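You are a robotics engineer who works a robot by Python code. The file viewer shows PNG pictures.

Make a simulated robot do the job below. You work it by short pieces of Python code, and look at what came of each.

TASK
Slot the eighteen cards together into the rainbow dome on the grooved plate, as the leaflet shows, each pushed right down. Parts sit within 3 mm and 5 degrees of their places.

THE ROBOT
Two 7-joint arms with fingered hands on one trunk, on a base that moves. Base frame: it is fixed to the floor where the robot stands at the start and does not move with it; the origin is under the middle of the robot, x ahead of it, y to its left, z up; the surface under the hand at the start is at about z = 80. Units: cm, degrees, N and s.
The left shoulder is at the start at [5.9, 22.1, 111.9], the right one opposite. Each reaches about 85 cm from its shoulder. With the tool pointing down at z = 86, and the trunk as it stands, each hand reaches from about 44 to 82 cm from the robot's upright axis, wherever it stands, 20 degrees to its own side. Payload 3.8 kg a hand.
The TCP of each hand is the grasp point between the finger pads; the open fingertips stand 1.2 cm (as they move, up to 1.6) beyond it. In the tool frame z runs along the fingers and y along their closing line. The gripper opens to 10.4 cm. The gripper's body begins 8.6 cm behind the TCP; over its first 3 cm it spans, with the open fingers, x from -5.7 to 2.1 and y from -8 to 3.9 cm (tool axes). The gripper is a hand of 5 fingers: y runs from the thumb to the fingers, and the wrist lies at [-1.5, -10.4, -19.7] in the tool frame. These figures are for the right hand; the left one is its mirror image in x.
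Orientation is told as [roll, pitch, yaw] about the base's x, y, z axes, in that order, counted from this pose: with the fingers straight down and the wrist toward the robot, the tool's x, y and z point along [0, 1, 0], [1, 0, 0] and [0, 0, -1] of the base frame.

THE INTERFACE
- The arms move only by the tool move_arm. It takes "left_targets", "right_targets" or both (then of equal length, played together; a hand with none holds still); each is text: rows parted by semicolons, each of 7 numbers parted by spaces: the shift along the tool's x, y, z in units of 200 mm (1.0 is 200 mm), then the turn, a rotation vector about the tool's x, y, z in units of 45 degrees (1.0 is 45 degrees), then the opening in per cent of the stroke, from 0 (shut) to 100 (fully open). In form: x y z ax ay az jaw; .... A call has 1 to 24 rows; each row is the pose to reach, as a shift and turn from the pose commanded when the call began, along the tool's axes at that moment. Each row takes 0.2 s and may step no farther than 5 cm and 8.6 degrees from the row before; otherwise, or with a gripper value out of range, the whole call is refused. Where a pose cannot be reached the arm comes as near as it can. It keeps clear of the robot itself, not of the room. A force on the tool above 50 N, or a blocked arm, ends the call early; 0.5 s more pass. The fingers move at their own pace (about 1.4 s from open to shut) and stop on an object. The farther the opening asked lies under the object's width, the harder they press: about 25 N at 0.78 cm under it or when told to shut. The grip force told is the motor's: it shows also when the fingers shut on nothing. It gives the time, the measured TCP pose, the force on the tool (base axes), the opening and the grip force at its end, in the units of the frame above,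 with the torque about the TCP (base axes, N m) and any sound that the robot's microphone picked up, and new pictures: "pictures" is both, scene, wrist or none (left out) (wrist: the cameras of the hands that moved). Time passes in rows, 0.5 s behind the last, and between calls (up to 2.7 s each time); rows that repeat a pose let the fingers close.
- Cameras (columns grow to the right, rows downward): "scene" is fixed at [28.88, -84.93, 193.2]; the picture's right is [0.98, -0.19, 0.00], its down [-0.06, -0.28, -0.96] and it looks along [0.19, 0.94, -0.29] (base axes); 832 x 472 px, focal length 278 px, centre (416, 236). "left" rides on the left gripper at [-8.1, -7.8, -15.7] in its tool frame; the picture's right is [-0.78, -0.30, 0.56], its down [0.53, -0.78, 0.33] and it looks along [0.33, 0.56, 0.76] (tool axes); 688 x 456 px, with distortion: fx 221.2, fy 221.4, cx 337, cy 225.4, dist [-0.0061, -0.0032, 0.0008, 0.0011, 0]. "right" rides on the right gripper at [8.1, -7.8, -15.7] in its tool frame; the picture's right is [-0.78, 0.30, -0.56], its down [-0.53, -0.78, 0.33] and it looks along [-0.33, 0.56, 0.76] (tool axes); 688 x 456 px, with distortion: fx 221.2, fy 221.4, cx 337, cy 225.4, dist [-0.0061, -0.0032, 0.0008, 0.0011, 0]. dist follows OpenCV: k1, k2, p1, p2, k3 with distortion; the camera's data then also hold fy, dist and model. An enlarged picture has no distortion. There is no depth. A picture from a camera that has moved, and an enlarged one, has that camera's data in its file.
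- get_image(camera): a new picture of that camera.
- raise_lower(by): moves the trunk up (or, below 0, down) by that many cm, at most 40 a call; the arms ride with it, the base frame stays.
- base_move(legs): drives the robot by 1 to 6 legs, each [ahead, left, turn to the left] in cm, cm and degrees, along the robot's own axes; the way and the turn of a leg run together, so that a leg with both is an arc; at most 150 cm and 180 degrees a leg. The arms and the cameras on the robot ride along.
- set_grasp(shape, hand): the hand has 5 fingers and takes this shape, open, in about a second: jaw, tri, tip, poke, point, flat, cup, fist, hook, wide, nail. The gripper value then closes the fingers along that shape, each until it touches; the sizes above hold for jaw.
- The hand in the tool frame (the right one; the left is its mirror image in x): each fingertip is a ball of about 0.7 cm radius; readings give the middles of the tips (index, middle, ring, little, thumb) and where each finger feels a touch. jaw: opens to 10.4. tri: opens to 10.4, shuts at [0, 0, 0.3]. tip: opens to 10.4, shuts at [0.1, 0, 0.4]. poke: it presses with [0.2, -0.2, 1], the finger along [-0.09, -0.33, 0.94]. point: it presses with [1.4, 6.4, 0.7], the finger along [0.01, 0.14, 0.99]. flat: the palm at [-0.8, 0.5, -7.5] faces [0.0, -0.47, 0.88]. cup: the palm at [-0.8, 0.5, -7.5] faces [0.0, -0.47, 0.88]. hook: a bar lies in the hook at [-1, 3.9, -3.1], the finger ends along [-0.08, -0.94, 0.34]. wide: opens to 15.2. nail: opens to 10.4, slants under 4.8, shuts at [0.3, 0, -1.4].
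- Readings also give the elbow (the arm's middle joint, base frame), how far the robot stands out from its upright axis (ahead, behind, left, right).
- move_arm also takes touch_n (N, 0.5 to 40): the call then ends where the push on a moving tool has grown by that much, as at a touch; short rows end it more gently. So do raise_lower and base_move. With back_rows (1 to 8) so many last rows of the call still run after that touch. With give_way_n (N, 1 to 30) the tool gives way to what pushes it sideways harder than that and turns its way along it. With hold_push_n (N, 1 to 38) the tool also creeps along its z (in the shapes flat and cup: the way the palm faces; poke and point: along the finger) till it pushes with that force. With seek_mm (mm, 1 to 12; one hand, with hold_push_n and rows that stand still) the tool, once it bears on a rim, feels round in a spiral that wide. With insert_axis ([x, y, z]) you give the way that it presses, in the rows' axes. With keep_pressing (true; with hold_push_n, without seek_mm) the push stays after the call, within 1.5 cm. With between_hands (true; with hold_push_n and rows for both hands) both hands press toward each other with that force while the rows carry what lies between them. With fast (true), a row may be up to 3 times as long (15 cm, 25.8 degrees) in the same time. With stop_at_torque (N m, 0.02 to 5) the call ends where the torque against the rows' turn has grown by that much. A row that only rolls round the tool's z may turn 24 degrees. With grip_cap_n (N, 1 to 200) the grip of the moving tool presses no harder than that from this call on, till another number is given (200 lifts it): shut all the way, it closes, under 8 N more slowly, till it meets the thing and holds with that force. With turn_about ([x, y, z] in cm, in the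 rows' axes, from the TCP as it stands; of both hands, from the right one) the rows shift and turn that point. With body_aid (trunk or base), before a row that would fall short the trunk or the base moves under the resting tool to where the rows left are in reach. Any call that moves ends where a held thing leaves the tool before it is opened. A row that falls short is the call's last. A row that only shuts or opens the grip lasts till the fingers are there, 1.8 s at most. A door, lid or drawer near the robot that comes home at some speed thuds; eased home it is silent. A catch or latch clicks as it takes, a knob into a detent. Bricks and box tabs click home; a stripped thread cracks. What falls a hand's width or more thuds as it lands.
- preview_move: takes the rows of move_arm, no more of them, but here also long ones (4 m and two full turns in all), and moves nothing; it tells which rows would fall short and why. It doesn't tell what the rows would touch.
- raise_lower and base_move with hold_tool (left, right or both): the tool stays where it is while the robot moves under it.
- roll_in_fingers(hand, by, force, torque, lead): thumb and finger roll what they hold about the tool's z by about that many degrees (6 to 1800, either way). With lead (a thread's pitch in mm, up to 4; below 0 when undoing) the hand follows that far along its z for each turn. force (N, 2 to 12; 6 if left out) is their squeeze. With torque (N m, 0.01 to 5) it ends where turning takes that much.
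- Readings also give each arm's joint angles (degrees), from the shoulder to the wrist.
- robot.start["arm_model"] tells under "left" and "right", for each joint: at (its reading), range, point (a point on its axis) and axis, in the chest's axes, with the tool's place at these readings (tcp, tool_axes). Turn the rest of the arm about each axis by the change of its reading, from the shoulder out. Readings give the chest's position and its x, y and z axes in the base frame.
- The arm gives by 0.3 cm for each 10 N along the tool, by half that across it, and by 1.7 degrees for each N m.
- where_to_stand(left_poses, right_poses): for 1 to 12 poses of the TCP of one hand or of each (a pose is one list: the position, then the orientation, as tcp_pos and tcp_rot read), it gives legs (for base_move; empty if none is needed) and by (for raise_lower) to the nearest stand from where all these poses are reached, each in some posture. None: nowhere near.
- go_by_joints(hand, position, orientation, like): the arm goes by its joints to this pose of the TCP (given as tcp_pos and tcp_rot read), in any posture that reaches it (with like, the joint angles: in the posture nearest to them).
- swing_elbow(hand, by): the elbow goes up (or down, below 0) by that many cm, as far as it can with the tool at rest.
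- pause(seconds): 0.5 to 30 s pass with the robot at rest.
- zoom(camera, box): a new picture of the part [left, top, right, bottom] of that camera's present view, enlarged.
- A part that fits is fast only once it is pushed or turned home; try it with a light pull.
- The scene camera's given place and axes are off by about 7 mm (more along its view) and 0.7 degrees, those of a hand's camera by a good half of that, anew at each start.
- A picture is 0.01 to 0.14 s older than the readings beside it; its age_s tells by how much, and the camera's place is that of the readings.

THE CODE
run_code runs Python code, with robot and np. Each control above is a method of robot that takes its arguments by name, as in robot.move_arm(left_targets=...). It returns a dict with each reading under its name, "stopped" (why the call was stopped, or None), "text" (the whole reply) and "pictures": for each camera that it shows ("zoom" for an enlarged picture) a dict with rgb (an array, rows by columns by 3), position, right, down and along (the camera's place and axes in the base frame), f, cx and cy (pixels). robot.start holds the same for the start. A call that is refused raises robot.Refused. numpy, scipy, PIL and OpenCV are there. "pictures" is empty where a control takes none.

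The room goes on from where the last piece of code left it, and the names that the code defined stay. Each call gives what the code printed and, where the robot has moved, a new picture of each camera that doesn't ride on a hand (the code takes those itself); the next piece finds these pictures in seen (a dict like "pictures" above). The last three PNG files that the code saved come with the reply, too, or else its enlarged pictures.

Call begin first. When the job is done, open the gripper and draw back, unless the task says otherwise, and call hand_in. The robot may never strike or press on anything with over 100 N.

Request:
begin()

```text
The code runs in /workdir/runs/start0.
time_s: 0.0
left_tcp_pos: [32.52, 50.44, 112.18]
left_tcp_rot: [0.0, 0.0, 0.0]
left_contact_force: [1.1, -0.5, 0.3]
left_moment: [0.03, -0.01, 0.02]
left_finger_gap: 10.36
left_grasp_force: 0.0
left_shape: jaw
left_fingertips: [[-0.51, 5.76, 0.3], [1.08, 5.94, 0.43], [2.77, 6.04, 0.0], [4.3, 5.76, -1.98], [-0.02, -5.91, 0.22]]
left_joint angles: [4.6, 67.1, 65.4, 112.8, 81.6, -115.2, 2.0]
left_elbow: [6.19, 50.09, 102.78]
right_tcp_pos: [57.73, 1.52, 111.94]
right_tcp_rot: [-0.1, -0.1, 0.0]
right_contact_force: [-0.3, -0.3, 0.6]
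right_moment: [-0.04, 0.02, 0.0]
right_finger_gap: 10.36
right_grasp_force: 0.1
right_shape: jaw
right_fingertips: [[0.58, 5.81, 0.32], [-1.07, 5.94, 0.41], [-2.82, 5.94, 0.05], [-4.32, 5.68, -1.78], [-0.02, -5.84, 0.17]]
right_joint angles: [87.4, -2.1, -36.4, 81.6, 23.7, -115.0, 40.8]
right_elbow: [34.86, -19.27, 107.87]
trunk travel left (down, up): [-20.0, 25.6]
robot x, y, heading: [0.12, -0.31, 0.1]
stands out: [65.4, 31.6, 56.7, 29.9]
chest position: [1.93, 0.15, 112.79]
chest axes: [[0.9851, 0.0, -0.1721], [0.0, 1.0, -0.0002], [0.1721, 0.0001, 0.9851]]
at 0 s; pictures: scene
```

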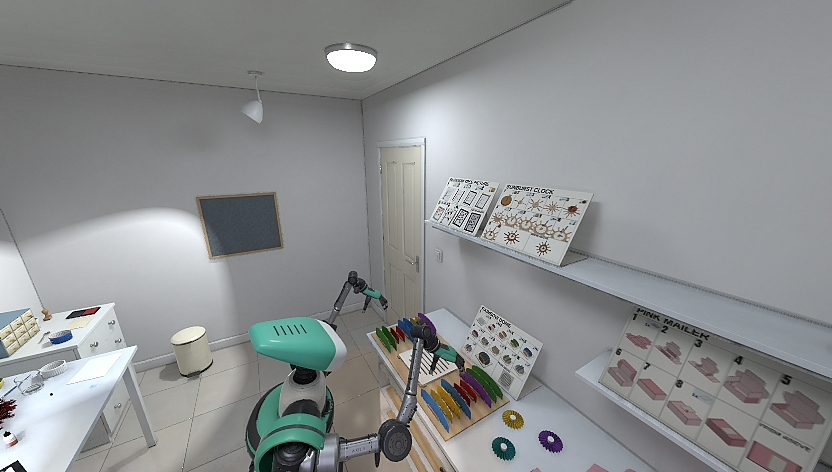

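```python
from PIL import Image
import cv2
def save(p,name):
    Image.fromarray(p['rgb'] if isinstance(p,dict) else p).save(name)
r=robot.zoom(camera='scene',box=[450,295,560,405]); save(r['pictures']['zoom'],'a.png'); print(r['text'])
r=robot.zoom(camera='scene',box=[360,300,520,450]); save(r['pictures']['zoom'],'b.png')
r=robot.get_image(camera='right'); save(r['pictures']['right'],'c.png')
print(robot.start.keys()); print(robot.start['arm_model'])
```

```text
4.29 times; it has an f, cx and cy of its own
dict_keys(['stopped', 'text', 'time_s', 'left_tcp_pos', 'left_tcp_rot', 'left_contact_force', 'left_moment', 'left_finger_gap', 'left_grasp_force', 'left_shape', 'left_fingertips', 'left_joint angles', 'left_elbow', 'right_tcp_pos', 'right_tcp_rot', 'right_contact_force', 'right_moment', 'right_finger_gap', 'right_grasp_force', 'right_shape', 'right_fingertips', 'right_joint angles', 'right_elbow', 'trunk travel left (down, up)', 'robot x, y, heading', 'stands out', 'chest position', 'chest axes', 'pictures', 'arm_model'])
{'left': {'at': [4.62, 67.12, 65.43, 112.83, 81.57, -115.17, 2.01], 'range': [[-66.0, 170.0], [-23.0, 147.0], [-147.0, 147.0], [2.0, 144.0], [-164.0, 164.0], [-115.0, 115.0], [-172.0, 172.0]], 'point': [[3.97, 15.19, 0.02], [3.97, 22.09, 0.03], [4.24, 30.17, -3.37], [5.91, 50.04, -8.72], [9.62, 52.63, 1.2], [16.48, 51.93, 22.41], [20.49, 51.92, 18.66]], 'axis': [[0.0, -1.0, -0.0001], [0.9967, 0.0, 0.0808], [-0.0314, -0.9214, 0.3874], [0.9374, -0.1616, -0.3084], [-0.3075, 0.0316, -0.951], [-0.0244, -0.9994, -0.0253], [-0.7302, 0.0005, 0.6832]], 'slides': [False, False, False, False, False, False, False], 'tcp': [30.16, 50.42, 4.78], 'tool_axes': [[0.0004, 1.0, -0.0002], [0.9851, -0.0004, 0.172], [0.172, -0.0003, -0.9851]]}, 'right': {'at': [87.45,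 -2.1, -36.43, 81.58, 23.66, -115.01, 40.81], 'range': [[-66.0, 170.0], [-23.0, 147.0], [-147.0, 147.0], [2.0, 144.0], [-164.0, 164.0], [-115.0, 115.0], [-172.0, 172.0]], 'point': [[3.97, -15.22, 0.02], [3.97, -22.13, 0.02], [12.72, -21.81, -0.37], [33.16, -19.3, 1.11], [37.76, -13.23, 8.92], [41.33, -0.02, 26.53], [45.34, -0.02, 22.77]], 'axis': [[0.0, -1.0, -0.0001], [-0.0443, 0.0001, -0.999], [0.9983, 0.0367, -0.0443], [0.0558, -0.8041, 0.5918], [0.1599, 0.5923, 0.7897], [0.4466, -0.7569, 0.4772], [0.7302, 0.0, -0.6832]], 'slides': [False, False, False, False, False, False, False], 'tcp': [55.01, 1.48, 8.89], 'tool_axes': [[-0.0001, 1.0, 0.0], [0.9851, 0.0001, 0.172], [0.172, 0.0, -0.9851]]}}
at 0 s; pictures: a.png, b.png, c.png
```

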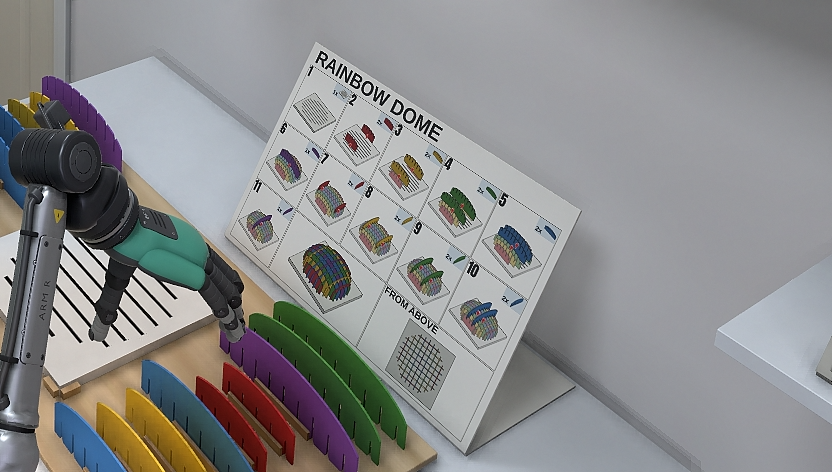

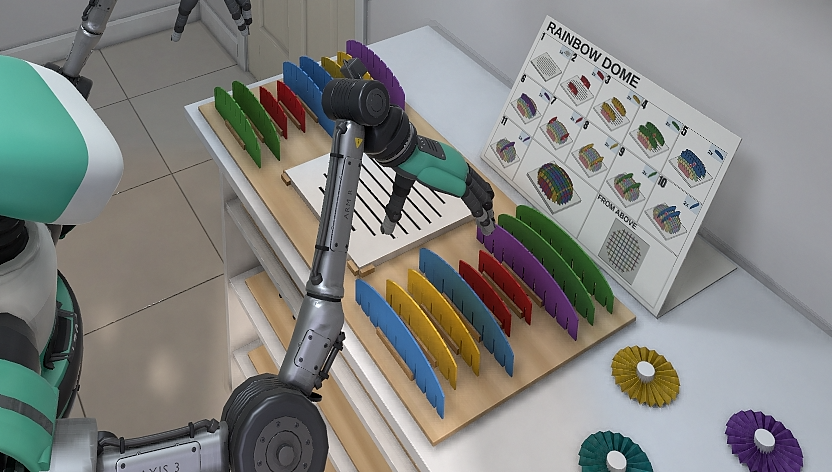

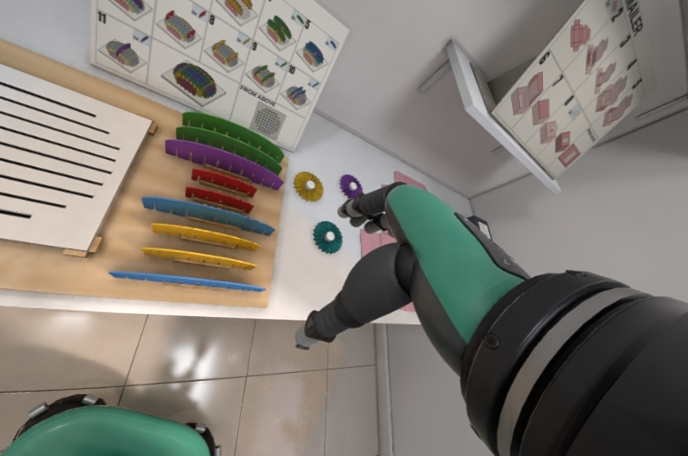

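```python
r=robot.zoom(camera='scene',box=[462,300,552,400]); save(r['pictures']['zoom'],'a.png'); print(r['text'])
r=robot.zoom(camera='right',box=[80,0,360,160]); save(r['pictures']['zoom'],'b.png'); print(r['text'])
r=robot.get_image(camera='left'); save(r['pictures']['left'],'c.png')
print({k:v for k,v in r['pictures']['left'].items() if k!='rgb'})
import time
```

```text
4.72 times; it has an f, cx and cy of its own
2.36 times; it has an f, cx and cy of its own
{'position': array([ 24.8 ,  42.23, 128.02]), 'right': array([-0.2966, -0.7769, -0.5555]), 'down': array([-0.7765,  0.5347, -0.3332]), 'along': array([ 0.5559,  0.3325, -0.7619]), 'f': 221.2, 'cx': 337.0, 'cy': 225.4, 'fy': 221.4, 'dist': array([-0.0061, -0.0032,  0.0008,  0.0011,  0.    ]), 'model': 'radial', 'age_s': 0.092}
at 0 s; pictures: a.png, b.png, c.png
```

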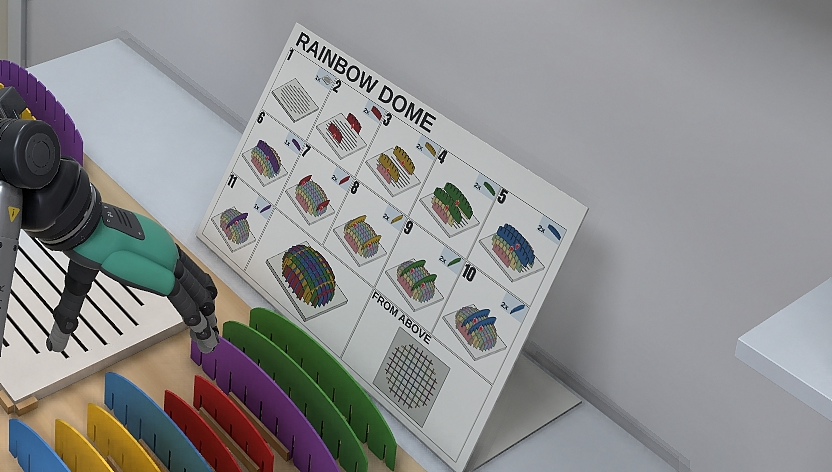

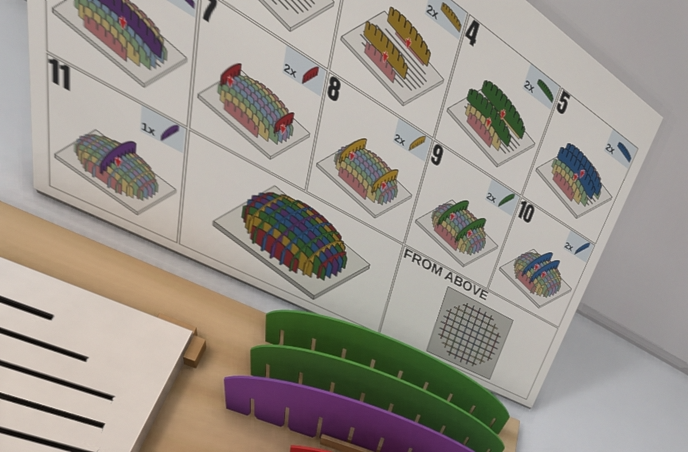

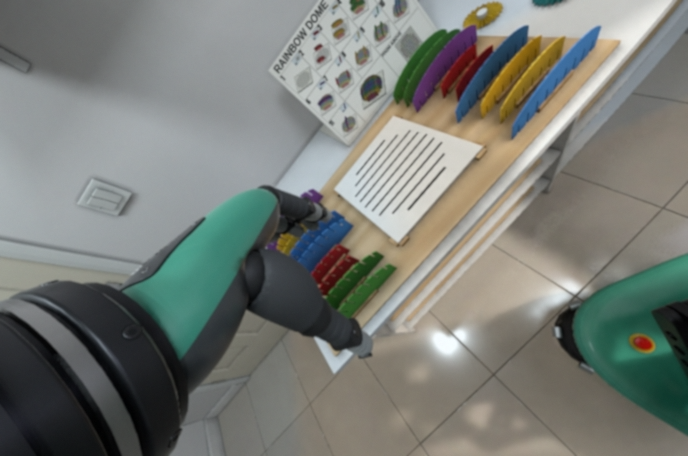

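```python
lib = r'''
import numpy as np, cv2, pickle, os
from PIL import Image, ImageDraw
from scipy.spatial.transform import Rotation as Rot
R0=np.array([[0,1,0],[1,0,0],[0,0,-1.]]).T
def rpy2R(r): return Rot.from_euler('xyz',r,degrees=True).as_matrix()@R0
def R2rpy(R): return Rot.from_matrix(R@R0.T).as_euler('xyz',degrees=True)
def save(p,name):
    Image.fromarray(p['rgb'] if isinstance(p,dict) else p).save(name)
def camR(p): return np.array([p['right'],p['down'],p['along']],float)
def proj(p,X):
    X=np.asarray(X,float); sh=X.shape[:-1]
    c=(X.reshape(-1,3)-np.array(p['position']))@camR(p).T
    x=c[:,0]/c[:,2]; y=c[:,1]/c[:,2]
    d=p.get('dist')
    if d is not None:
        k1,k2,p1,p2,k3=d; r2=x*x+y*y; r2=np.minimum(r2,6); rad=1+k1*r2+k2*r2**2+k3*r2**3
        x,y=x*rad+2*p1*x*y+p2*(r2+2*x*x), y*rad+p1*(r2+2*y*y)+2*p2*x*y
    u=p['f']*x+p['cx']; v=p.get('fy',p['f'])*y+p['cy']
    u[c[:,2]<=0]=-1e4
    return np.stack([u,v],-1).reshape(*sh,2)
def ray(p,uv):
    uv=np.asarray(uv,float).reshape(-1,2)
    K=np.array([[p['f'],0,p['cx']],[0,p.get('fy',p['f']),p['cy']],[0,0,1.]])
    d=p.get('dist')
    if d is not None:
        xy=cv2.undistortPoints(uv.reshape(-1,1,2),K,np.array(d,float)).reshape(-1,2)
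    else: xy=np.stack([(uv[:,0]-K[0,2])/K[0,0],(uv[:,1]-K[1,2])/K[1,1]],-1)
    v=np.c_[xy,np.ones(len(xy))]@camR(p)
    return v/np.linalg.norm(v,axis=1,keepdims=True)
def onz(p,uv,z):
    v=ray(p,uv); o=np.array(p['position']); t=(z-o[2])/v[:,2]
    return o+v*t[:,None]
def onplane(p,uv,P,n):
    v=ray(p,uv); o=np.array(p['position']); t=((np.array(P)-o)@n)/(v@n)
    return o+v*t[:,None]
def tri(obs):
    A=np.zeros((3,3));b=np.zeros(3)
    for p,uv in obs:
        v=ray(p,uv)[0]; M=np.eye(3)-np.outer(v,v); A+=M; b+=M@np.array(p['position'])
    X=np.linalg.solve(A,b)
    return X,[np.round(proj(p,X)-uv,1) for p,uv in obs]
def warp(p,O,ex,ey,w,h,s):
    # picture of plane: pixel (i,j)-> O+ex*i/s+ey*j/s
    i,j=np.meshgrid(np.arange(int(w*s)),np.arange(int(h*s)))
    X=np.array(O,float)+i[...,None]/s*np.array(ex,float)+j[...,None]/s*np.array(ey,float)
    uv=proj(p,X).astype(np.float32)
    return cv2.remap(p['rgb'],uv[...,0],uv[...,1],cv2.INTER_CUBIC)
def ortho(p,z,x0,x1,y0,y1,s=10,grid=5):
    im=warp(p,[x1,y1,z],[0,-1,0],[-1,0,0],y1-y0,x1-x0,s)
    if grid:
        im=im.copy()
        for x in np.arange(np.ceil(x0/grid)*grid,x1,grid):
            j=int(round((x1-x)*s)); cv2.line(im,(0,j),(8,j),(255,0,0),1); cv2.putText(im,'%g'%x,(10,j+4),0,0.4,(255,0,0),1)
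        for y in np.arange(np.ceil(y0/grid)*grid,y1,grid):
            i=int(round((y1-y)*s)); cv2.line(im,(i,0),(i,8),(255,0,0),1); cv2.putText(im,'%g'%y,(i-8,20),0,0.4,(255,0,0),1)
    return im
'''
open('lib.py','w').write(lib); exec(lib)
pl=robot.get_image(camera='left')['pictures']['left']; pr=robot.get_image(camera='right')['pictures']['right']
save(ortho(pl,81,30,110,-40,70,9),'a.png'); save(ortho(pr,81,30,110,-40,70,9),'b.png')
save(ortho(robot.zoom(camera='scene',box=[360,300,520,450])['pictures']['zoom'],81,30,110,-40,70,9),'c.png')
```

```text
at 0 s; pictures: a.png, b.png, c.png
```

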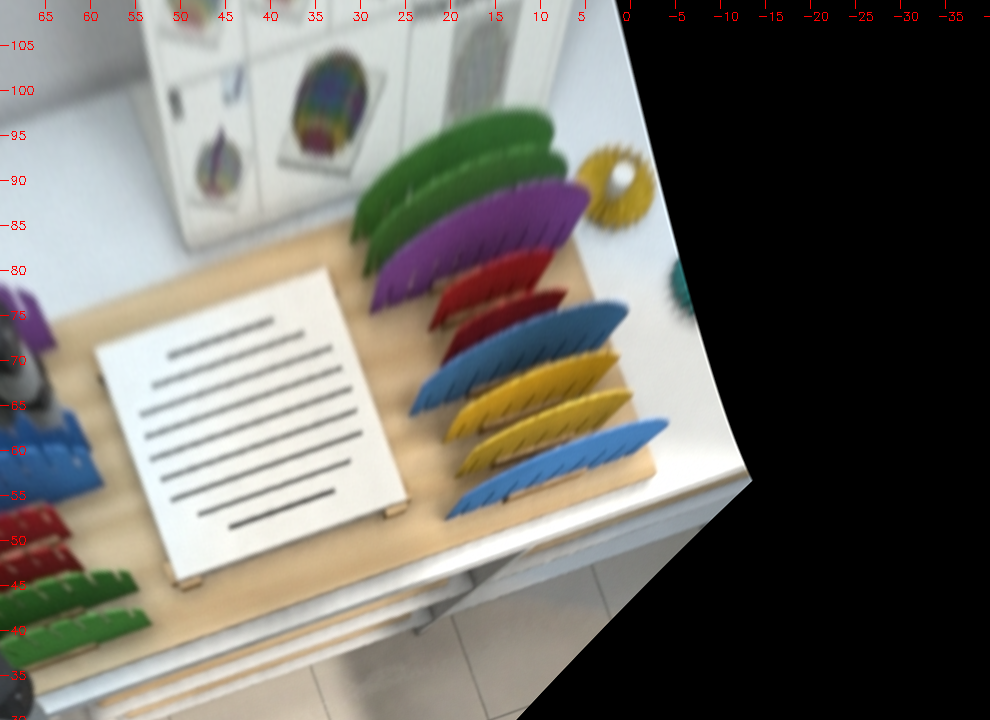

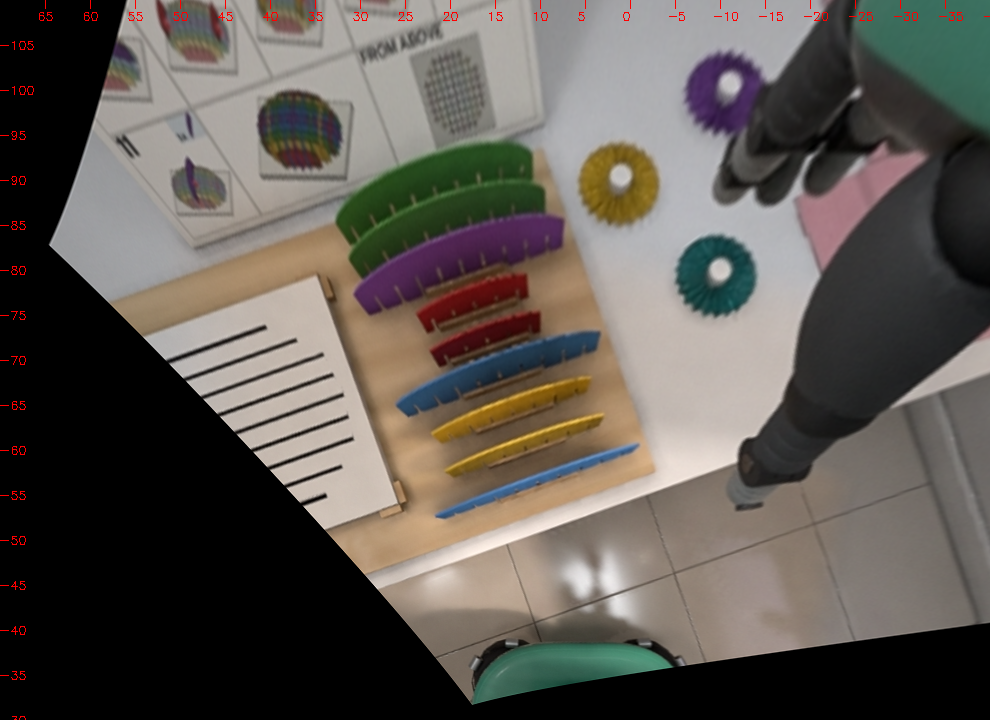

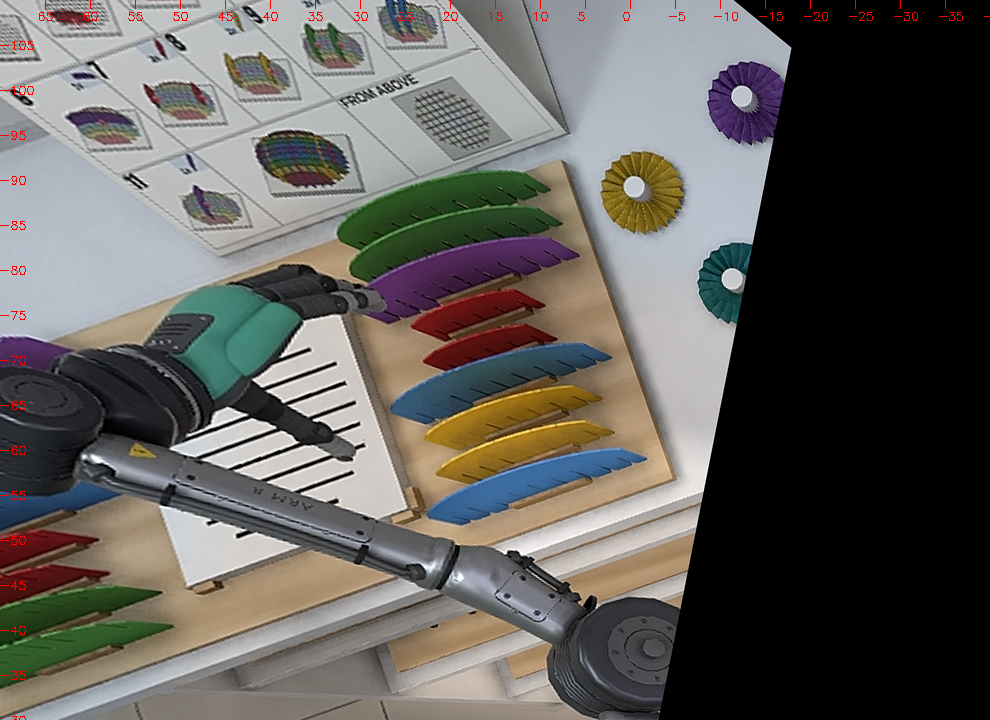

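```python
r=robot.base_move(legs=[[0,0,19.3],[11.0,19.0,0]])
print(r['text'])
pl=robot.get_image(camera='left')['pictures']['left']; pr=robot.get_image(camera='right')['pictures']['right']
save(pl,'a.png'); save(pr,'b.png')
```

```text
time_s: 3.3
left_tcp_pos: [17.98, 79.82, 112.0]
left_tcp_rot: [0.1, 0.0, 19.5]
left_contact_force: [0.0, 0.2, -0.2]
left_moment: [0.01, 0.01, -0.01]
left_finger_gap: 10.36
left_grasp_force: 0.1
left_shape: jaw
left_fingertips: [[-0.51, 5.76, 0.3], [1.08, 5.94, 0.43], [2.77, 6.04, 0.0], [4.3, 5.76, -1.98], [-0.02, -5.91, 0.22]]
left_joint angles: [4.6, 67.1, 65.4, 112.8, 81.6, -115.1, 2.0]
left_elbow: [-6.84, 70.6, 102.95]
right_tcp_pos: [57.89, 42.18, 111.87]
right_tcp_rot: [-0.1, 0.0, 19.5]
right_contact_force: [0.0, -0.1, -0.2]
right_moment: [-0.02, 0.0, 0.0]
right_finger_gap: 10.36
right_grasp_force: 0.0
right_shape: jaw
right_fingertips: [[0.58, 5.81, 0.32], [-1.07, 5.94, 0.41], [-2.82, 5.94, 0.05], [-4.32, 5.68, -1.78], [-0.02, -5.84, 0.17]]
right_joint angles: [87.5, -2.1, -36.4, 81.5, 23.7, -115.0, 40.8]
right_elbow: [43.3, 15.11, 108.13]
trunk travel left (down, up): [-20.0, 25.6]
robot x, y, heading: [3.96, 21.46, 19.6]
stands out: [65.3, 36.2, 56.6, 34.5]
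chest position: [5.86, 22.19, 112.61]
chest axes: [[0.9286, 0.329, -0.1717], [-0.3338, 0.9426, 0.0005], [0.162, 0.0569, 0.9851]]
at 3 s; pictures: scene, a.png, b.png
```

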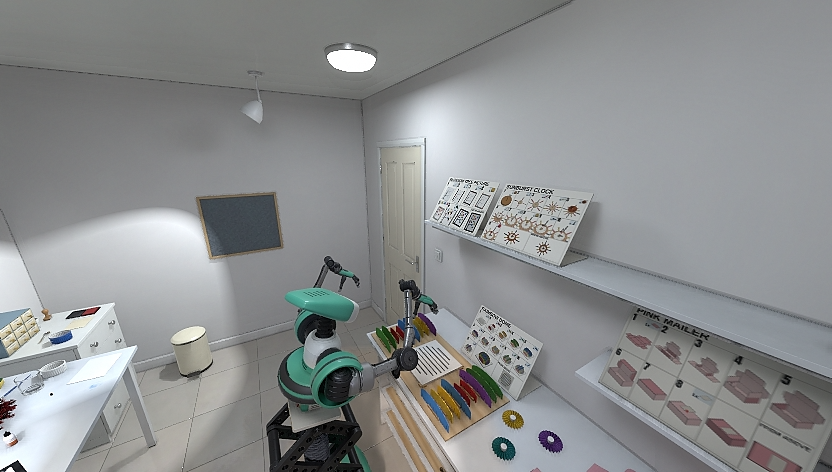

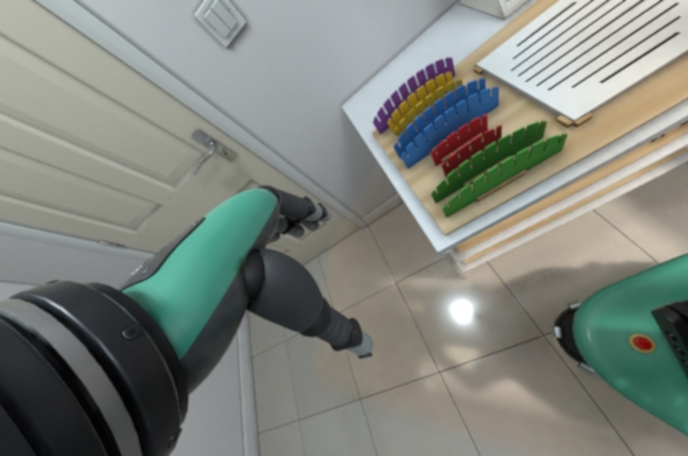

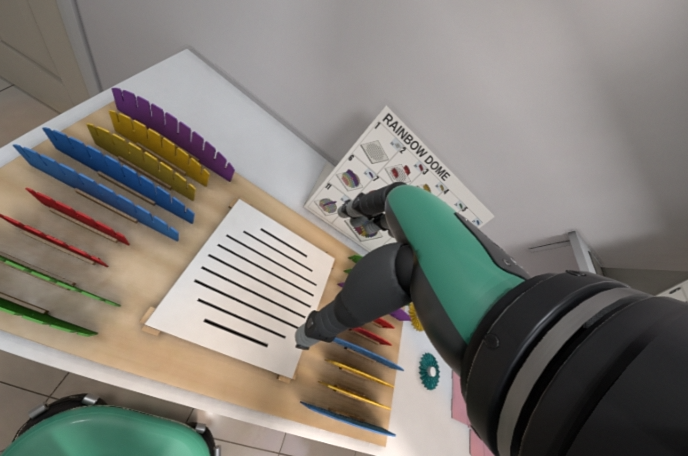

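```python
lib2 = r'''
WO=np.array([62.85,42.2,0.]); WA=19.4
def WR(): return Rot.from_euler('z',WA,degrees=True).as_matrix()
def w2b(P): return np.asarray(P,float)@WR().T+WO
def b2w(P): return (np.asarray(P,float)-WO)@WR()
def Rw(rpy): return rpy2R(rpy)   # tool orientation in W
def picW(p):
    q=dict(p); q['position']=b2w(p['position'])
    for k in ('right','down','along'): q[k]=np.array(p[k])@WR()
    return q
S={}
def upd(r):
    for k,v in r.items():
        if k not in('pictures','text'): S[k]=v
    return r
def pose(h):
    return b2w(S[h+'_tcp_pos']), WR().T@rpy2R(S[h+'_tcp_rot'])
JAW={'left':100,'right':100}
def row(P0,Rm0,P,Rm,jaw):
    d=Rm0.T@(np.asarray(P,float)-P0)/20; rv=Rot.from_matrix(Rm0.T@Rm).as_rotvec(degrees=True)/45
    return ' '.join('%.5f'%v for v in [*d,*rv])+' %.2f'%jaw
def path(P0,Rm0,wps,step=4.0,astep=7.5):
    out=[]; P,Rm=P0,Rm0
    for Pn,Rn in wps:
        Pn=np.asarray(Pn,float); rv=Rot.from_matrix(Rm.T@Rn).as_rotvec(degrees=True)
        n=int(max(1,np.ceil(np.linalg.norm(Pn-P)/step),np.ceil(np.linalg.norm(rv)/astep)))
        for i in range(1,n+1):
            out.append((P+(Pn-P)*i/n, Rm@Rot.from_rotvec(rv*i/n,degrees=True).as_matrix()))
        P,Rm=Pn,Rn
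    return out
def asR(r): 
    r=np.asarray(r,float); return r if r.shape==(3,3) else rpy2R(r)
def preview(h,wps):
    P0,Rm0=pose(h)
    rows=[row(P0,Rm0,P,asR(r),JAW[h]) for P,r in wps]
    return robot.preview_move(**{h+'_targets':';'.join(rows)})['text']
def st(h):
    P,Rm=pose(h)
    return '%s P%s rpy%s F%s M%s gap %.2f gf %.1f q%s stop=%s'%(h[0],np.round(P,2),np.round(R2rpy(Rm),1),np.round(np.array(S[h+'_contact_force'])@WR(),1),np.round(np.array(S[h+'_moment'])@WR(),2),S[h+'_finger_gap'],S[h+'_grasp_force'],np.round(S[h+'_joint angles']).astype(int),S.get('stopped'))
'''
open('lib2.py','w').write(lib2); exec(lib2)
upd(r); print(st('left')); print(st('right'))
print(b2w([3.96,21.46,0]))
for h,wps in [('left',[([-17,29,100],[0,0,0]),([-17,29,86],[0,0,0]),([17,29,86],[0,0,0]),([17,29,100],[0,0,0]),([11,0,100],[0,0,0]),([11,0,86],[0,0,0]),([-11,0,86],[0,0,0]),([-11,0,100],[0,0,0])]),
  ('right',[([-17,-29,100],[0,0,0]),([-17,-29,86],[0,0,0]),([17,-29,86],[0,0,0]),([17,-29,100],[0,0,0]),([0,-11,100],[0,0,90]),([0,-11,86],[0,0,90]),([0,11,86],[0,0,90]),([0,11,100],[0,0,90])])]:
    print(preview(h,wps))
```

```text
l P[-29.83  50.39 112.  ] rpy[0.1 0.  0.1] F[ 0.1  0.2 -0.2] M[ 0.01  0.01 -0.01] gap 10.36 gf 0.1 q[   5   67   65  113   82 -115    2] stop=None
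r P[ -4.69   1.63 111.87] rpy[-0.1  0.   0.1] F[-0.  -0.1 -0.2] M[-0.02  0.01  0.  ] gap 10.36 gf 0.0 q[  88   -2  -36   82   24 -115   41] stop=None
[-6.24354042e+01 -1.46886920e-03  0.00000000e+00]
left hand would fall short: row 3, 4, 5, 6, 7, 8 (row 3: joint 1, 2 at its end (1 is at the shoulder); short by 6.7 cm and 0.0 degrees; another posture of the arm reaches the last pose; with body_aid the robot looks for a place from which the rows are in reach)
left fingertips at the last pose, as now bent (base frame): [[58.1, 39.9, 99.9], [57.6, 41.6, 99.8], [57.1, 43.2, 100.2], [56.4, 44.5, 102.1], [46.8, 36.6, 100.0]]
right hand would fall short: row 3, 4, 5, 8 (row 3: the arm is stretched; short by 1.4 cm and 0.0 degrees; the last pose is in reach with the trunk moved by -5.0 cm; with body_aid the robot looks for a place from which the rows are in reach)
right fingertips at the last pose, as now bent (base frame): [[56.8, 57.8, 99.8], [58.4, 58.5, 99.7], [60.0, 59.1, 100.1], [61.5, 59.4, 102.0], [61.3, 47.0, 99.9]]
at 3 s; pictures: scene
```

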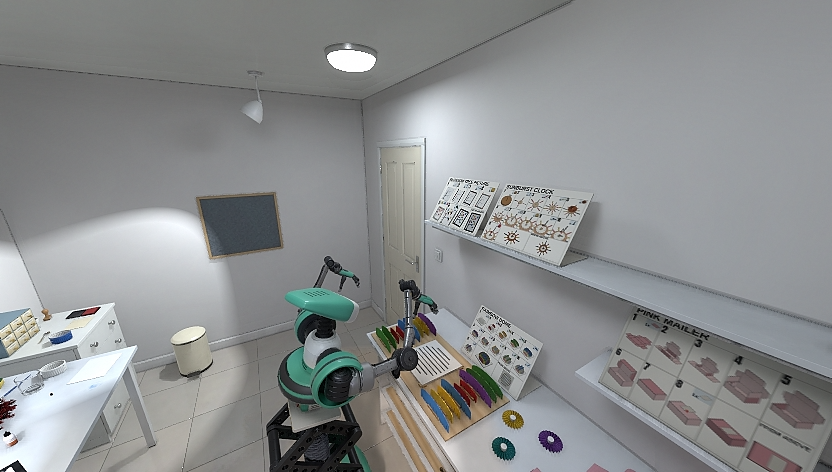

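```python
lib3 = r'''
from scipy.optimize import least_squares
AM=robot.start['arm_model']
def chestW():
    return b2w(S['chest position']), WR().T@np.array(S['chest axes']).T
def fk(h,q,chest=None,pts=False):
    m=AM[h]; Rm=np.eye(3); t=np.zeros(3); PP=[]
    for i in range(7):
        a=np.array(m['axis'][i]); a=a/np.linalg.norm(a); p=np.array(m['point'][i])
        PP.append(Rm@p+t)
        Ri=Rot.from_rotvec(a*(q[i]-m['at'][i]),degrees=True).as_matrix()
        t=t+Rm@(p-Ri@p); Rm=Rm@Ri
    c,C=chest if chest is not None else chestW()
    P=c+C@(Rm@np.array(m['tcp'])+t); RR=C@Rm@np.array(m['tool_axes']).T
    if pts: return P,RR,c+np.array(PP)@C.T
    return P,RR
def ik(h,P,Rm,q0,chest=None,wq=0.002):
    rg=np.array(AM[h]['range']); mid=rg.mean(1); half=(rg[:,1]-rg[:,0])/2
    def f(q):
        p,R=fk(h,q,chest)
        return np.r_[p-P,Rot.from_matrix(R@Rm.T).as_rotvec(degrees=True)*0.5,0.3*((q-mid)/half)**4,wq*(q-q0)]
    s=least_squares(f,np.clip(q0,rg[:,0]+.1,rg[:,1]-.1),bounds=(rg[:,0],rg[:,1]))
    return s.x,np.linalg.norm(s.fun[:6]),np.min(np.minimum(s.x-rg[:,0],rg[:,1]-s.x))
'''
open('lib3.py','w').write(lib3); exec(lib3)
np.set_printoptions(suppress=True,linewidth=160,precision=3)
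for h in('left','right'):
    P,Rm,PP=fk(h,S[h+'_joint angles'],pts=True); print(P,R2rpy(Rm),pose(h)[0]); print(PP)
c,C=chestW()
q0=np.array([50,30,0,60,0,-70,0.])
for dx in (0,4):
  ch=(c+[dx,0,0],C); print('dx',dx)
  for h,wps in [('left',[([-17,29,100],[0,0,0]),([-17,29,86],[0,0,0]),([17,29,86],[0,0,0]),([17,29,97],[0,0,0]),([11,0,97],[0,0,0]),([11,0,86],[0,0,0]),([-11,0,86],[0,0,0]),([-11,0,97],[0,0,0])]),
  ('right',[([-17,-29,100],[0,0,0]),([-17,-29,86],[0,0,0]),([17,-29,86],[0,0,0]),([17,-29,97],[0,0,0]),([0,-11,100],[0,0,90]),([0,-11,86],[0,0,90]),([0,11,86],[0,0,90]),([0,11,100],[0,0,90])])]:
    for P,r_ in wps:
        q,e,m=ik(h,np.array(P,float),rpy2R(r_),q0,ch); print(h,P,r_,np.round(q),round(e,2),round(m), np.round(fk(h,q,ch,True)[2][3]))
```

```text
[-29.928  50.526 112.143] [-0.046 -0.034  0.049] [-29.826  50.388 112.   ]
[[-56.513  15.253 111.956]
 [-56.523  22.152 111.969]
 [-56.857  30.232 108.575]
 [-56.166  50.103 103.02 ]
 [-50.804  52.706 112.149]
 [-40.385  52.033 131.856]
 [-37.077  52.025 127.474]]
[ -4.666   1.626 111.946] [0.056 0.014 0.098] [ -4.685   1.629 111.87 ]
[[-56.46  -15.156 111.94 ]
 [-56.448 -22.066 111.937]
 [-47.893 -21.729 110.058]
 [-27.505 -19.182 108.026]
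 [-21.635 -13.113 114.933]
 [-15.101   0.09  131.677]
 [-11.799   0.1   127.282]]
dx 0
left [-17, 29, 100] [0, 0, 0] [ 40.  76. -11. 131.  68. -86.  42.] 0.0 13 [-50.  50. 107.]
left [-17, 29, 86] [0, 0, 0] [  8.  48.   4. 132.  38. -84.  28.] 0.0 12 [-54.  44.  92.]
left [17, 29, 86] [0, 0, 0] [ 88.   8.  -1.  11.   8. -51.  -9.] 1.39 9 [-28.  26. 109.]
left [17, 29, 97] [0, 0, 0] [ 98.   8.  -2.  11.   7. -61.  -8.] 1.25 9 [-27.  26. 114.]
left [11, 0, 97] [0, 0, 0] [ 90.  -8. -42.  35.  24. -75.  31.] 0.01 15 [-28.  16. 109.]
left [11, 0, 86] [0, 0, 0] [ 80.  -8. -43.  34.  18. -65.  33.] 0.01 15 [-29.  16. 104.]
left [-11, 0, 86] [0, 0, 0] [  43.    7.  -43.  108.    3. -101.   44.] 0.0 14 [-39.  24.  89.]
left [-11, 0, 97] [0, 0, 0] [ 87.  25. -69. 109.  47. -99.  72.] 0.0 16 [-29.  32. 107.]
right [-17, -29, 100] [0, 0, 0] [ 38.  77.  -9. 131.  68. -86.  42.] 0.0 13 [-50. -50. 107.]
right [-17, -29, 86] [0, 0, 0] [  7.  48.   4. 132.  38. -84.  27.] 0.0 12 [-54. -44.  92.]
right [17, -29, 86] [0, 0, 0] [ 88.   8.  -0.  11.   7. -51.  -9.] 1.33 9 [-28. -26. 109.]
right [17, -29, 97] [0, 0, 0] [ 98.   8.  -1.  11.   6. -61.  -8.] 1.19 9 [-27. -26. 114.]
right [0, -11, 100] [0, 0, 90] [ 87.  18. -40.  51.  84. -99. -61.] 0.0 16 [-28. -29. 108.]
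right [0, -11, 86] [0, 0, 90] [ 70.  15. -31.  52.  71. -93. -70.] 0.0 22 [-30. -28. 100.]
right [0, 11, 86] [0, 0, 90] [ 87. -18. -29.  14.  59. -76. -70.] 0.21 5 [-29. -12. 108.]
right [0, 11, 100] [0, 0, 90] [101. -18. -28.  13.  62. -86. -63.] 0.33 5 [-29. -12. 115.]
dx 4
left [-17, 29, 100] [0, 0, 0] [ 15.  74.  16. 139.  69. -90.  42.] 0.01 5 [-49.  50. 105.]
left [-17, 29, 86] [0, 0, 0] [ -3.  44.  12. 140.  37. -86.  26.] 0.01 4 [-54.  43.  91.]
left [17, 29, 86] [0, 0, 0] [ 72.  12.  -7.  42.  15. -67.  -4.] 0.0 35 [-26.  28. 101.]
left [17, 29, 97] [0, 0, 0] [ 82.  12.  -8.  43.  15. -77.  -3.] 0.0 35 [-24.  28. 106.]
left [11, 0, 97] [0, 0, 0] [ 81.  -1. -43.  58.  22. -86.  36.] 0.0 22 [-24.  20. 105.]
left [11, 0, 86] [0, 0, 0] [ 69.  -2. -42.  57.  14. -76.  36.] 0.0 21 [-26.  19.  99.]
left [-11, 0, 86] [0, 0, 0] [  34.    3.  -40.  116.   -6. -104.   38.] 0.01 11 [-38.  22.  86.]
left [-11, 0, 97] [0, 0, 0] [ 93.  28. -76. 117.  52. -99.  81.] 0.0 16 [-26.  33. 110.]
right [-17, -29, 100] [0, 0, 0] [ 14.  73.  18. 139.  69. -90.  42.] 0.01 5 [-49. -50. 105.]
right [-17, -29, 86] [0, 0, 0] [ -3.  44.  13. 140.  37. -86.  25.] 0.01 4 [-54. -43.  91.]
right [17, -29, 86] [0, 0, 0] [ 71.  12.  -7.  43.  15. -67.  -4.] 0.0 35 [-26. -28. 101.]
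right [17, -29, 97] [0, 0, 0] [ 82.  12.  -8.  44.  15. -78.  -3.] 0.0 35 [-24. -28. 106.]
right [0, -11, 100] [0, 0, 90] [ 82.  26. -44.  69.  91. -97. -52.] 0.0 18 [-26. -33. 106.]
right [0, -11, 86] [0, 0, 90] [ 64.  23. -35.  70.  77. -91. -61.] 0.0 24 [-29. -32.  98.]
right [0, 11, 86] [0, 0, 90] [ 73.  -5. -44.  49.  67. -80. -53.] 0.0 18 [-26. -17. 101.]
right [0, 11, 100] [0, 0, 90] [ 89.  -5. -46.  48.  76. -88. -45.] 0.0 18 [-24. -18. 109.]
at 3 s; pictures: none, as the robot has not moved
```

```python
lib4 = r'''
def go(h,wps,jaw=None,step=4.0,astep=7.5,hold=0,**kw):
    if jaw is not None: JAW[h]=jaw
    P0,Rm0=pose(h)
    pts=path(P0,Rm0,[(np.asarray(P,float),asR(r)) for P,r in wps],step,astep)
    pts+= [pts[-1]]*hold
    while pts:
        ch,pts=pts[:24],pts[24:]
        r=upd(robot.move_arm(**{h+'_targets':';'.join(row(P0,Rm0,P,Rm,JAW[h]) for P,Rm in ch)},**kw))
        if r['stopped']: print('STOP',r['stopped']); break
        P0,Rm0=pose(h)
    return r
def gbj(h,P,r,like=None):
    kw={} if like is None else {'like':[float(x) for x in like]}
    return upd(robot.go_by_joints(hand=h,position=[float(x) for x in w2b(P)],orientation=[float(x) for x in R2rpy(WR()@asR(r))],**kw))
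PICS=[]
def snap(h):
    p=picW(robot.get_image(camera=h)['pictures'][h]); p['cam']=h
    if h!='scene': p['tool']=pose(h)
    return p
def zoomb(h,box):
    p=picW(robot.zoom(camera=h,box=[int(round(b)) for b in box])['pictures']['zoom']); p['cam']=h
    if h!='scene': p['tool']=pose(h)
    return p
'''
open('lib4.py','w').write(lib4); exec(lib4)
r=upd(robot.base_move(legs=[[3,0,0]])); print(r['stopped'],b2w([*S['robot x, y, heading'][:2],0]),S['robot x, y, heading'])
q,e,m=ik('left',np.array([-8,36,104.]),rpy2R([0,0,0]),np.array([60,40,-20,90,50,-90,30.])); print(q,e,m)
print(preview('left',[([-8,36,104.],[0,0,0])]))
r=gbj('left',[-8,36,104.],[0,0,0],q); print(st('left'))
go('right',[([0,-10,104],[0,0,0])]); print(st('right'))
pl=snap('left'); pr=snap('right'); save(pl,'a.png'); save(pr,'b.png')
```

```text
None [-59.089  -0.014   0.   ] [7.12, 22.56, 19.4]
[ 62.971  75.196 -28.371 110.953  72.522 -84.438  27.378] 0.000926328266729304 30.561897206820035
every row is in reach
left fingertips at the last pose, as now bent (base frame): [[49.1, 74.9, 103.8], [48.6, 76.5, 103.7], [48.2, 78.2, 104.1], [47.4, 79.5, 106.0], [37.9, 71.6, 103.9]]
l P[ -8.    36.15 104.  ] rpy[ 0.1  0.1 -0.2] F[ 0.8 -0.8 -0.5] M[ 0.03 -0.    0.01] gap 10.36 gf 0.1 q[ 61  74 -26 111  72 -85  27] stop=None
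r P[  0.   -10.43 104.01] rpy[-0.1  0.   0.1] F[0.3 0.1 0.7] M[ 0.    0.   -0.01] gap 10.37 gf 0.1 q[  77   23  -40   97   37 -106   41] stop=None
at 10 s; pictures: scene, a.png, b.png
```

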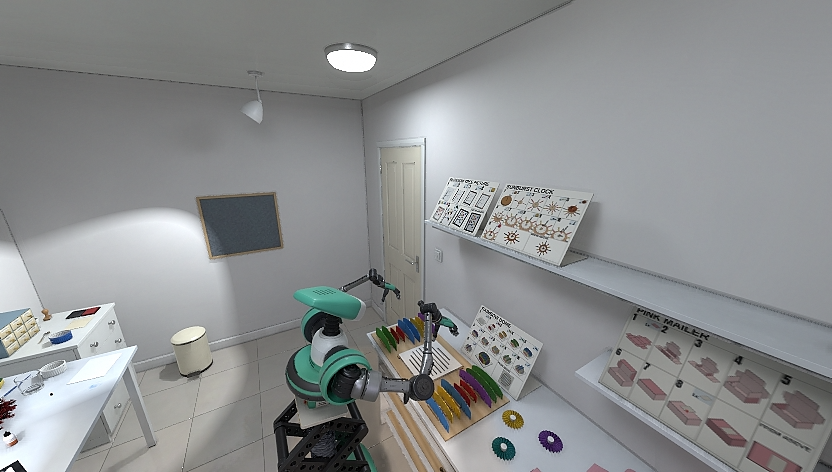

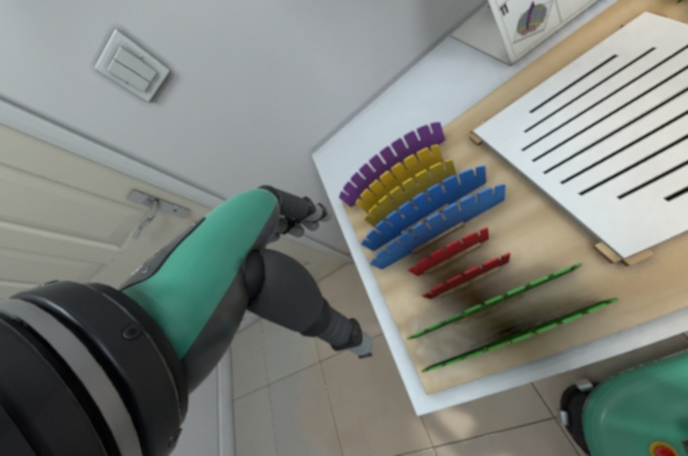

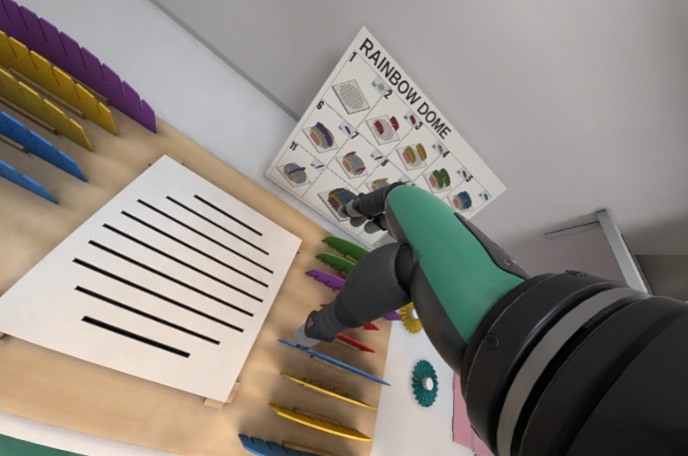

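```python
upd(robot.pause(seconds=0.5)); print(st('right'))
go('right',[([10,-30,106],[0,0,0])]); print(st('right'))
upd(robot.pause(seconds=0.5)); print(st('right'))
pr=snap('right'); save(pr,'a.png')
```

```text
r P[  0.   -10.44 104.02] rpy[-0.1  0.   0.1] F[ 0.6 -0.1 -0.1] M[ 0.02 -0.01  0.01] gap 10.37 gf 0.0 q[  77   23  -40   97   37 -106   41] stop=None
r P[  9.61 -29.73 105.92] rpy[0.  0.1 0.3] F[ 0.   0.7 -0.4] M[-0.02 -0.    0.  ] gap 10.37 gf 0.0 q[ 84  32 -31  67  42 -91  12] stop=None
r P[  9.63 -29.85 105.88] rpy[0.1 0.  0.1] F[-0.5  0.7  1.1] M[ 0.02 -0.02  0.  ] gap 10.37 gf 0.1 q[ 84  32 -31  67  42 -91  12] stop=None
at 13 s; pictures: scene, a.png
```

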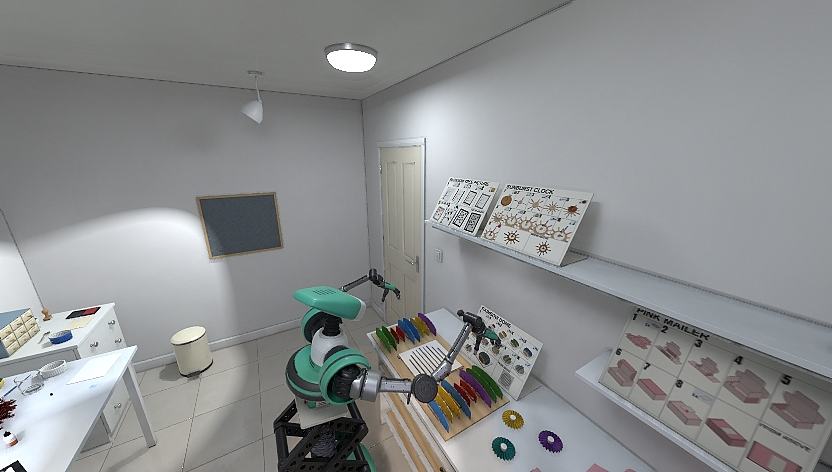

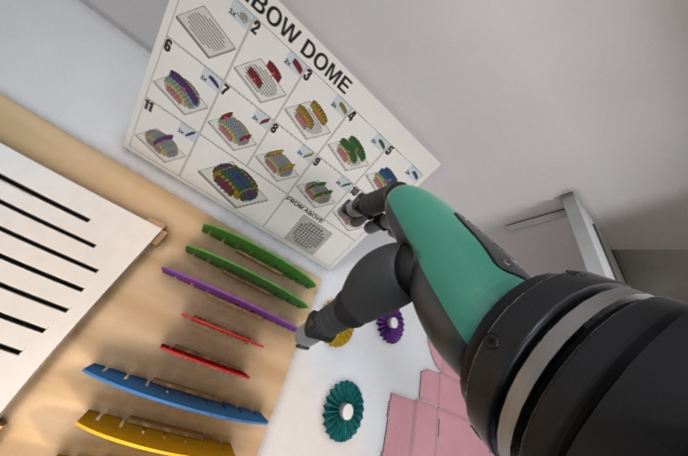

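```python
z1=zoomb('right',[130,0,302,114]); z2=zoomb('right',[270,85,442,199]); z3=zoomb('right',[135,100,307,214]); z4=zoomb('right',[250,160,388,252])
save(np.vstack([z1['rgb'],z2['rgb']]),'a.png'); save(np.vstack([z3['rgb'],z4['rgb']]),'b.png')
```

```text
at 13 s; pictures: a.png, b.png
```

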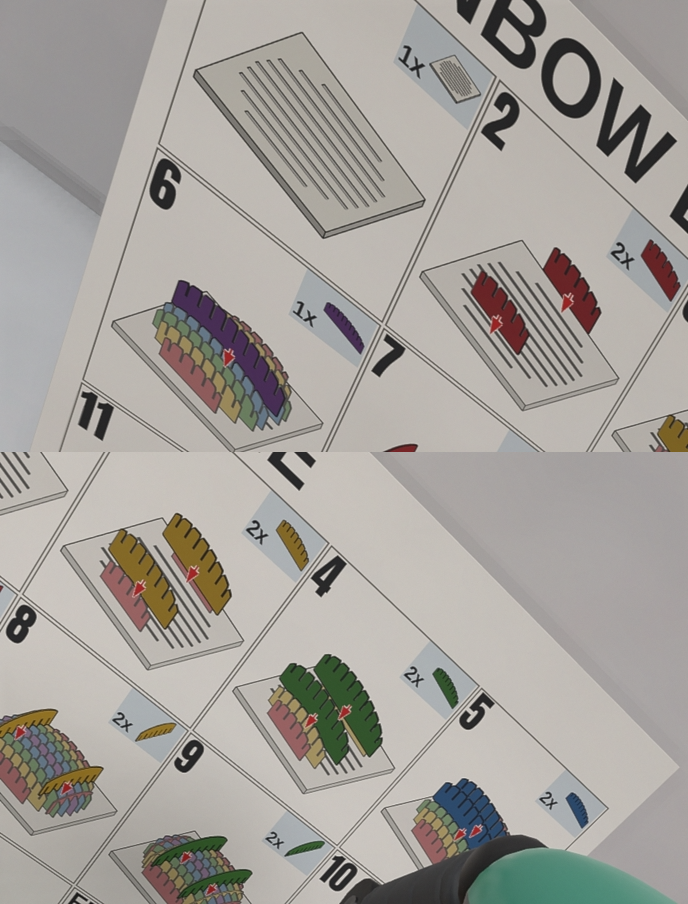

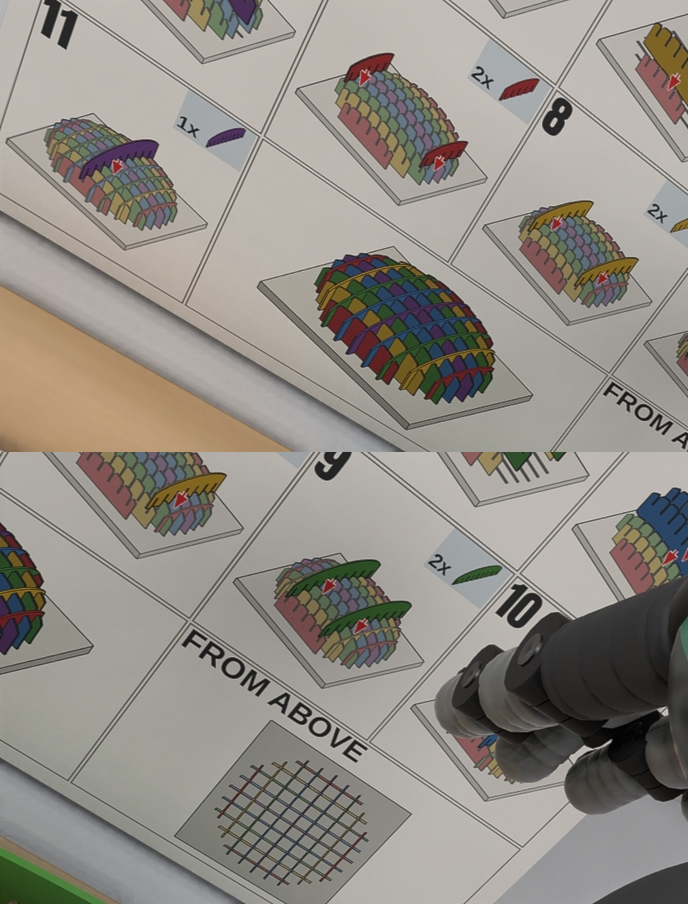

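```python
go('right',[([0,-12,104],[0,0,0]),([-5,-6,97],[0,0,0])]); upd(robot.pause(seconds=0.5)); print(st('right'))
pr=snap('right'); save(pr,'a.png')
def zoomat(h,X,k=4,p=None):
    p=p or snap(h); u,v=proj(p,np.array(X,float)); W,H=(688,456) if h!='scene' else (832,472)
    w,hh=W/k,H/k; l=min(max(u-w/2,0),W-w); t=min(max(v-hh/2,0),H-hh)
    return zoomb(h,[l,t,l+w,t+hh])
z1=zoomat('right',[-10,-5,82],5,pr); z2=zoomat('right',[5,25,85],4,pr)
save(z1,'b.png'); save(z2,'c.png')
```

```text
r P[-4.76 -5.65 97.25] rpy[0.  0.1 0.1] F[ 0.3 -0.3 -0.3] M[-0.05  0.02 -0.03] gap 10.37 gf 0.1 q[  67   22  -45  108   31 -106   50] stop=None
at 15 s; pictures: scene, a.png, b.png, c.png
```

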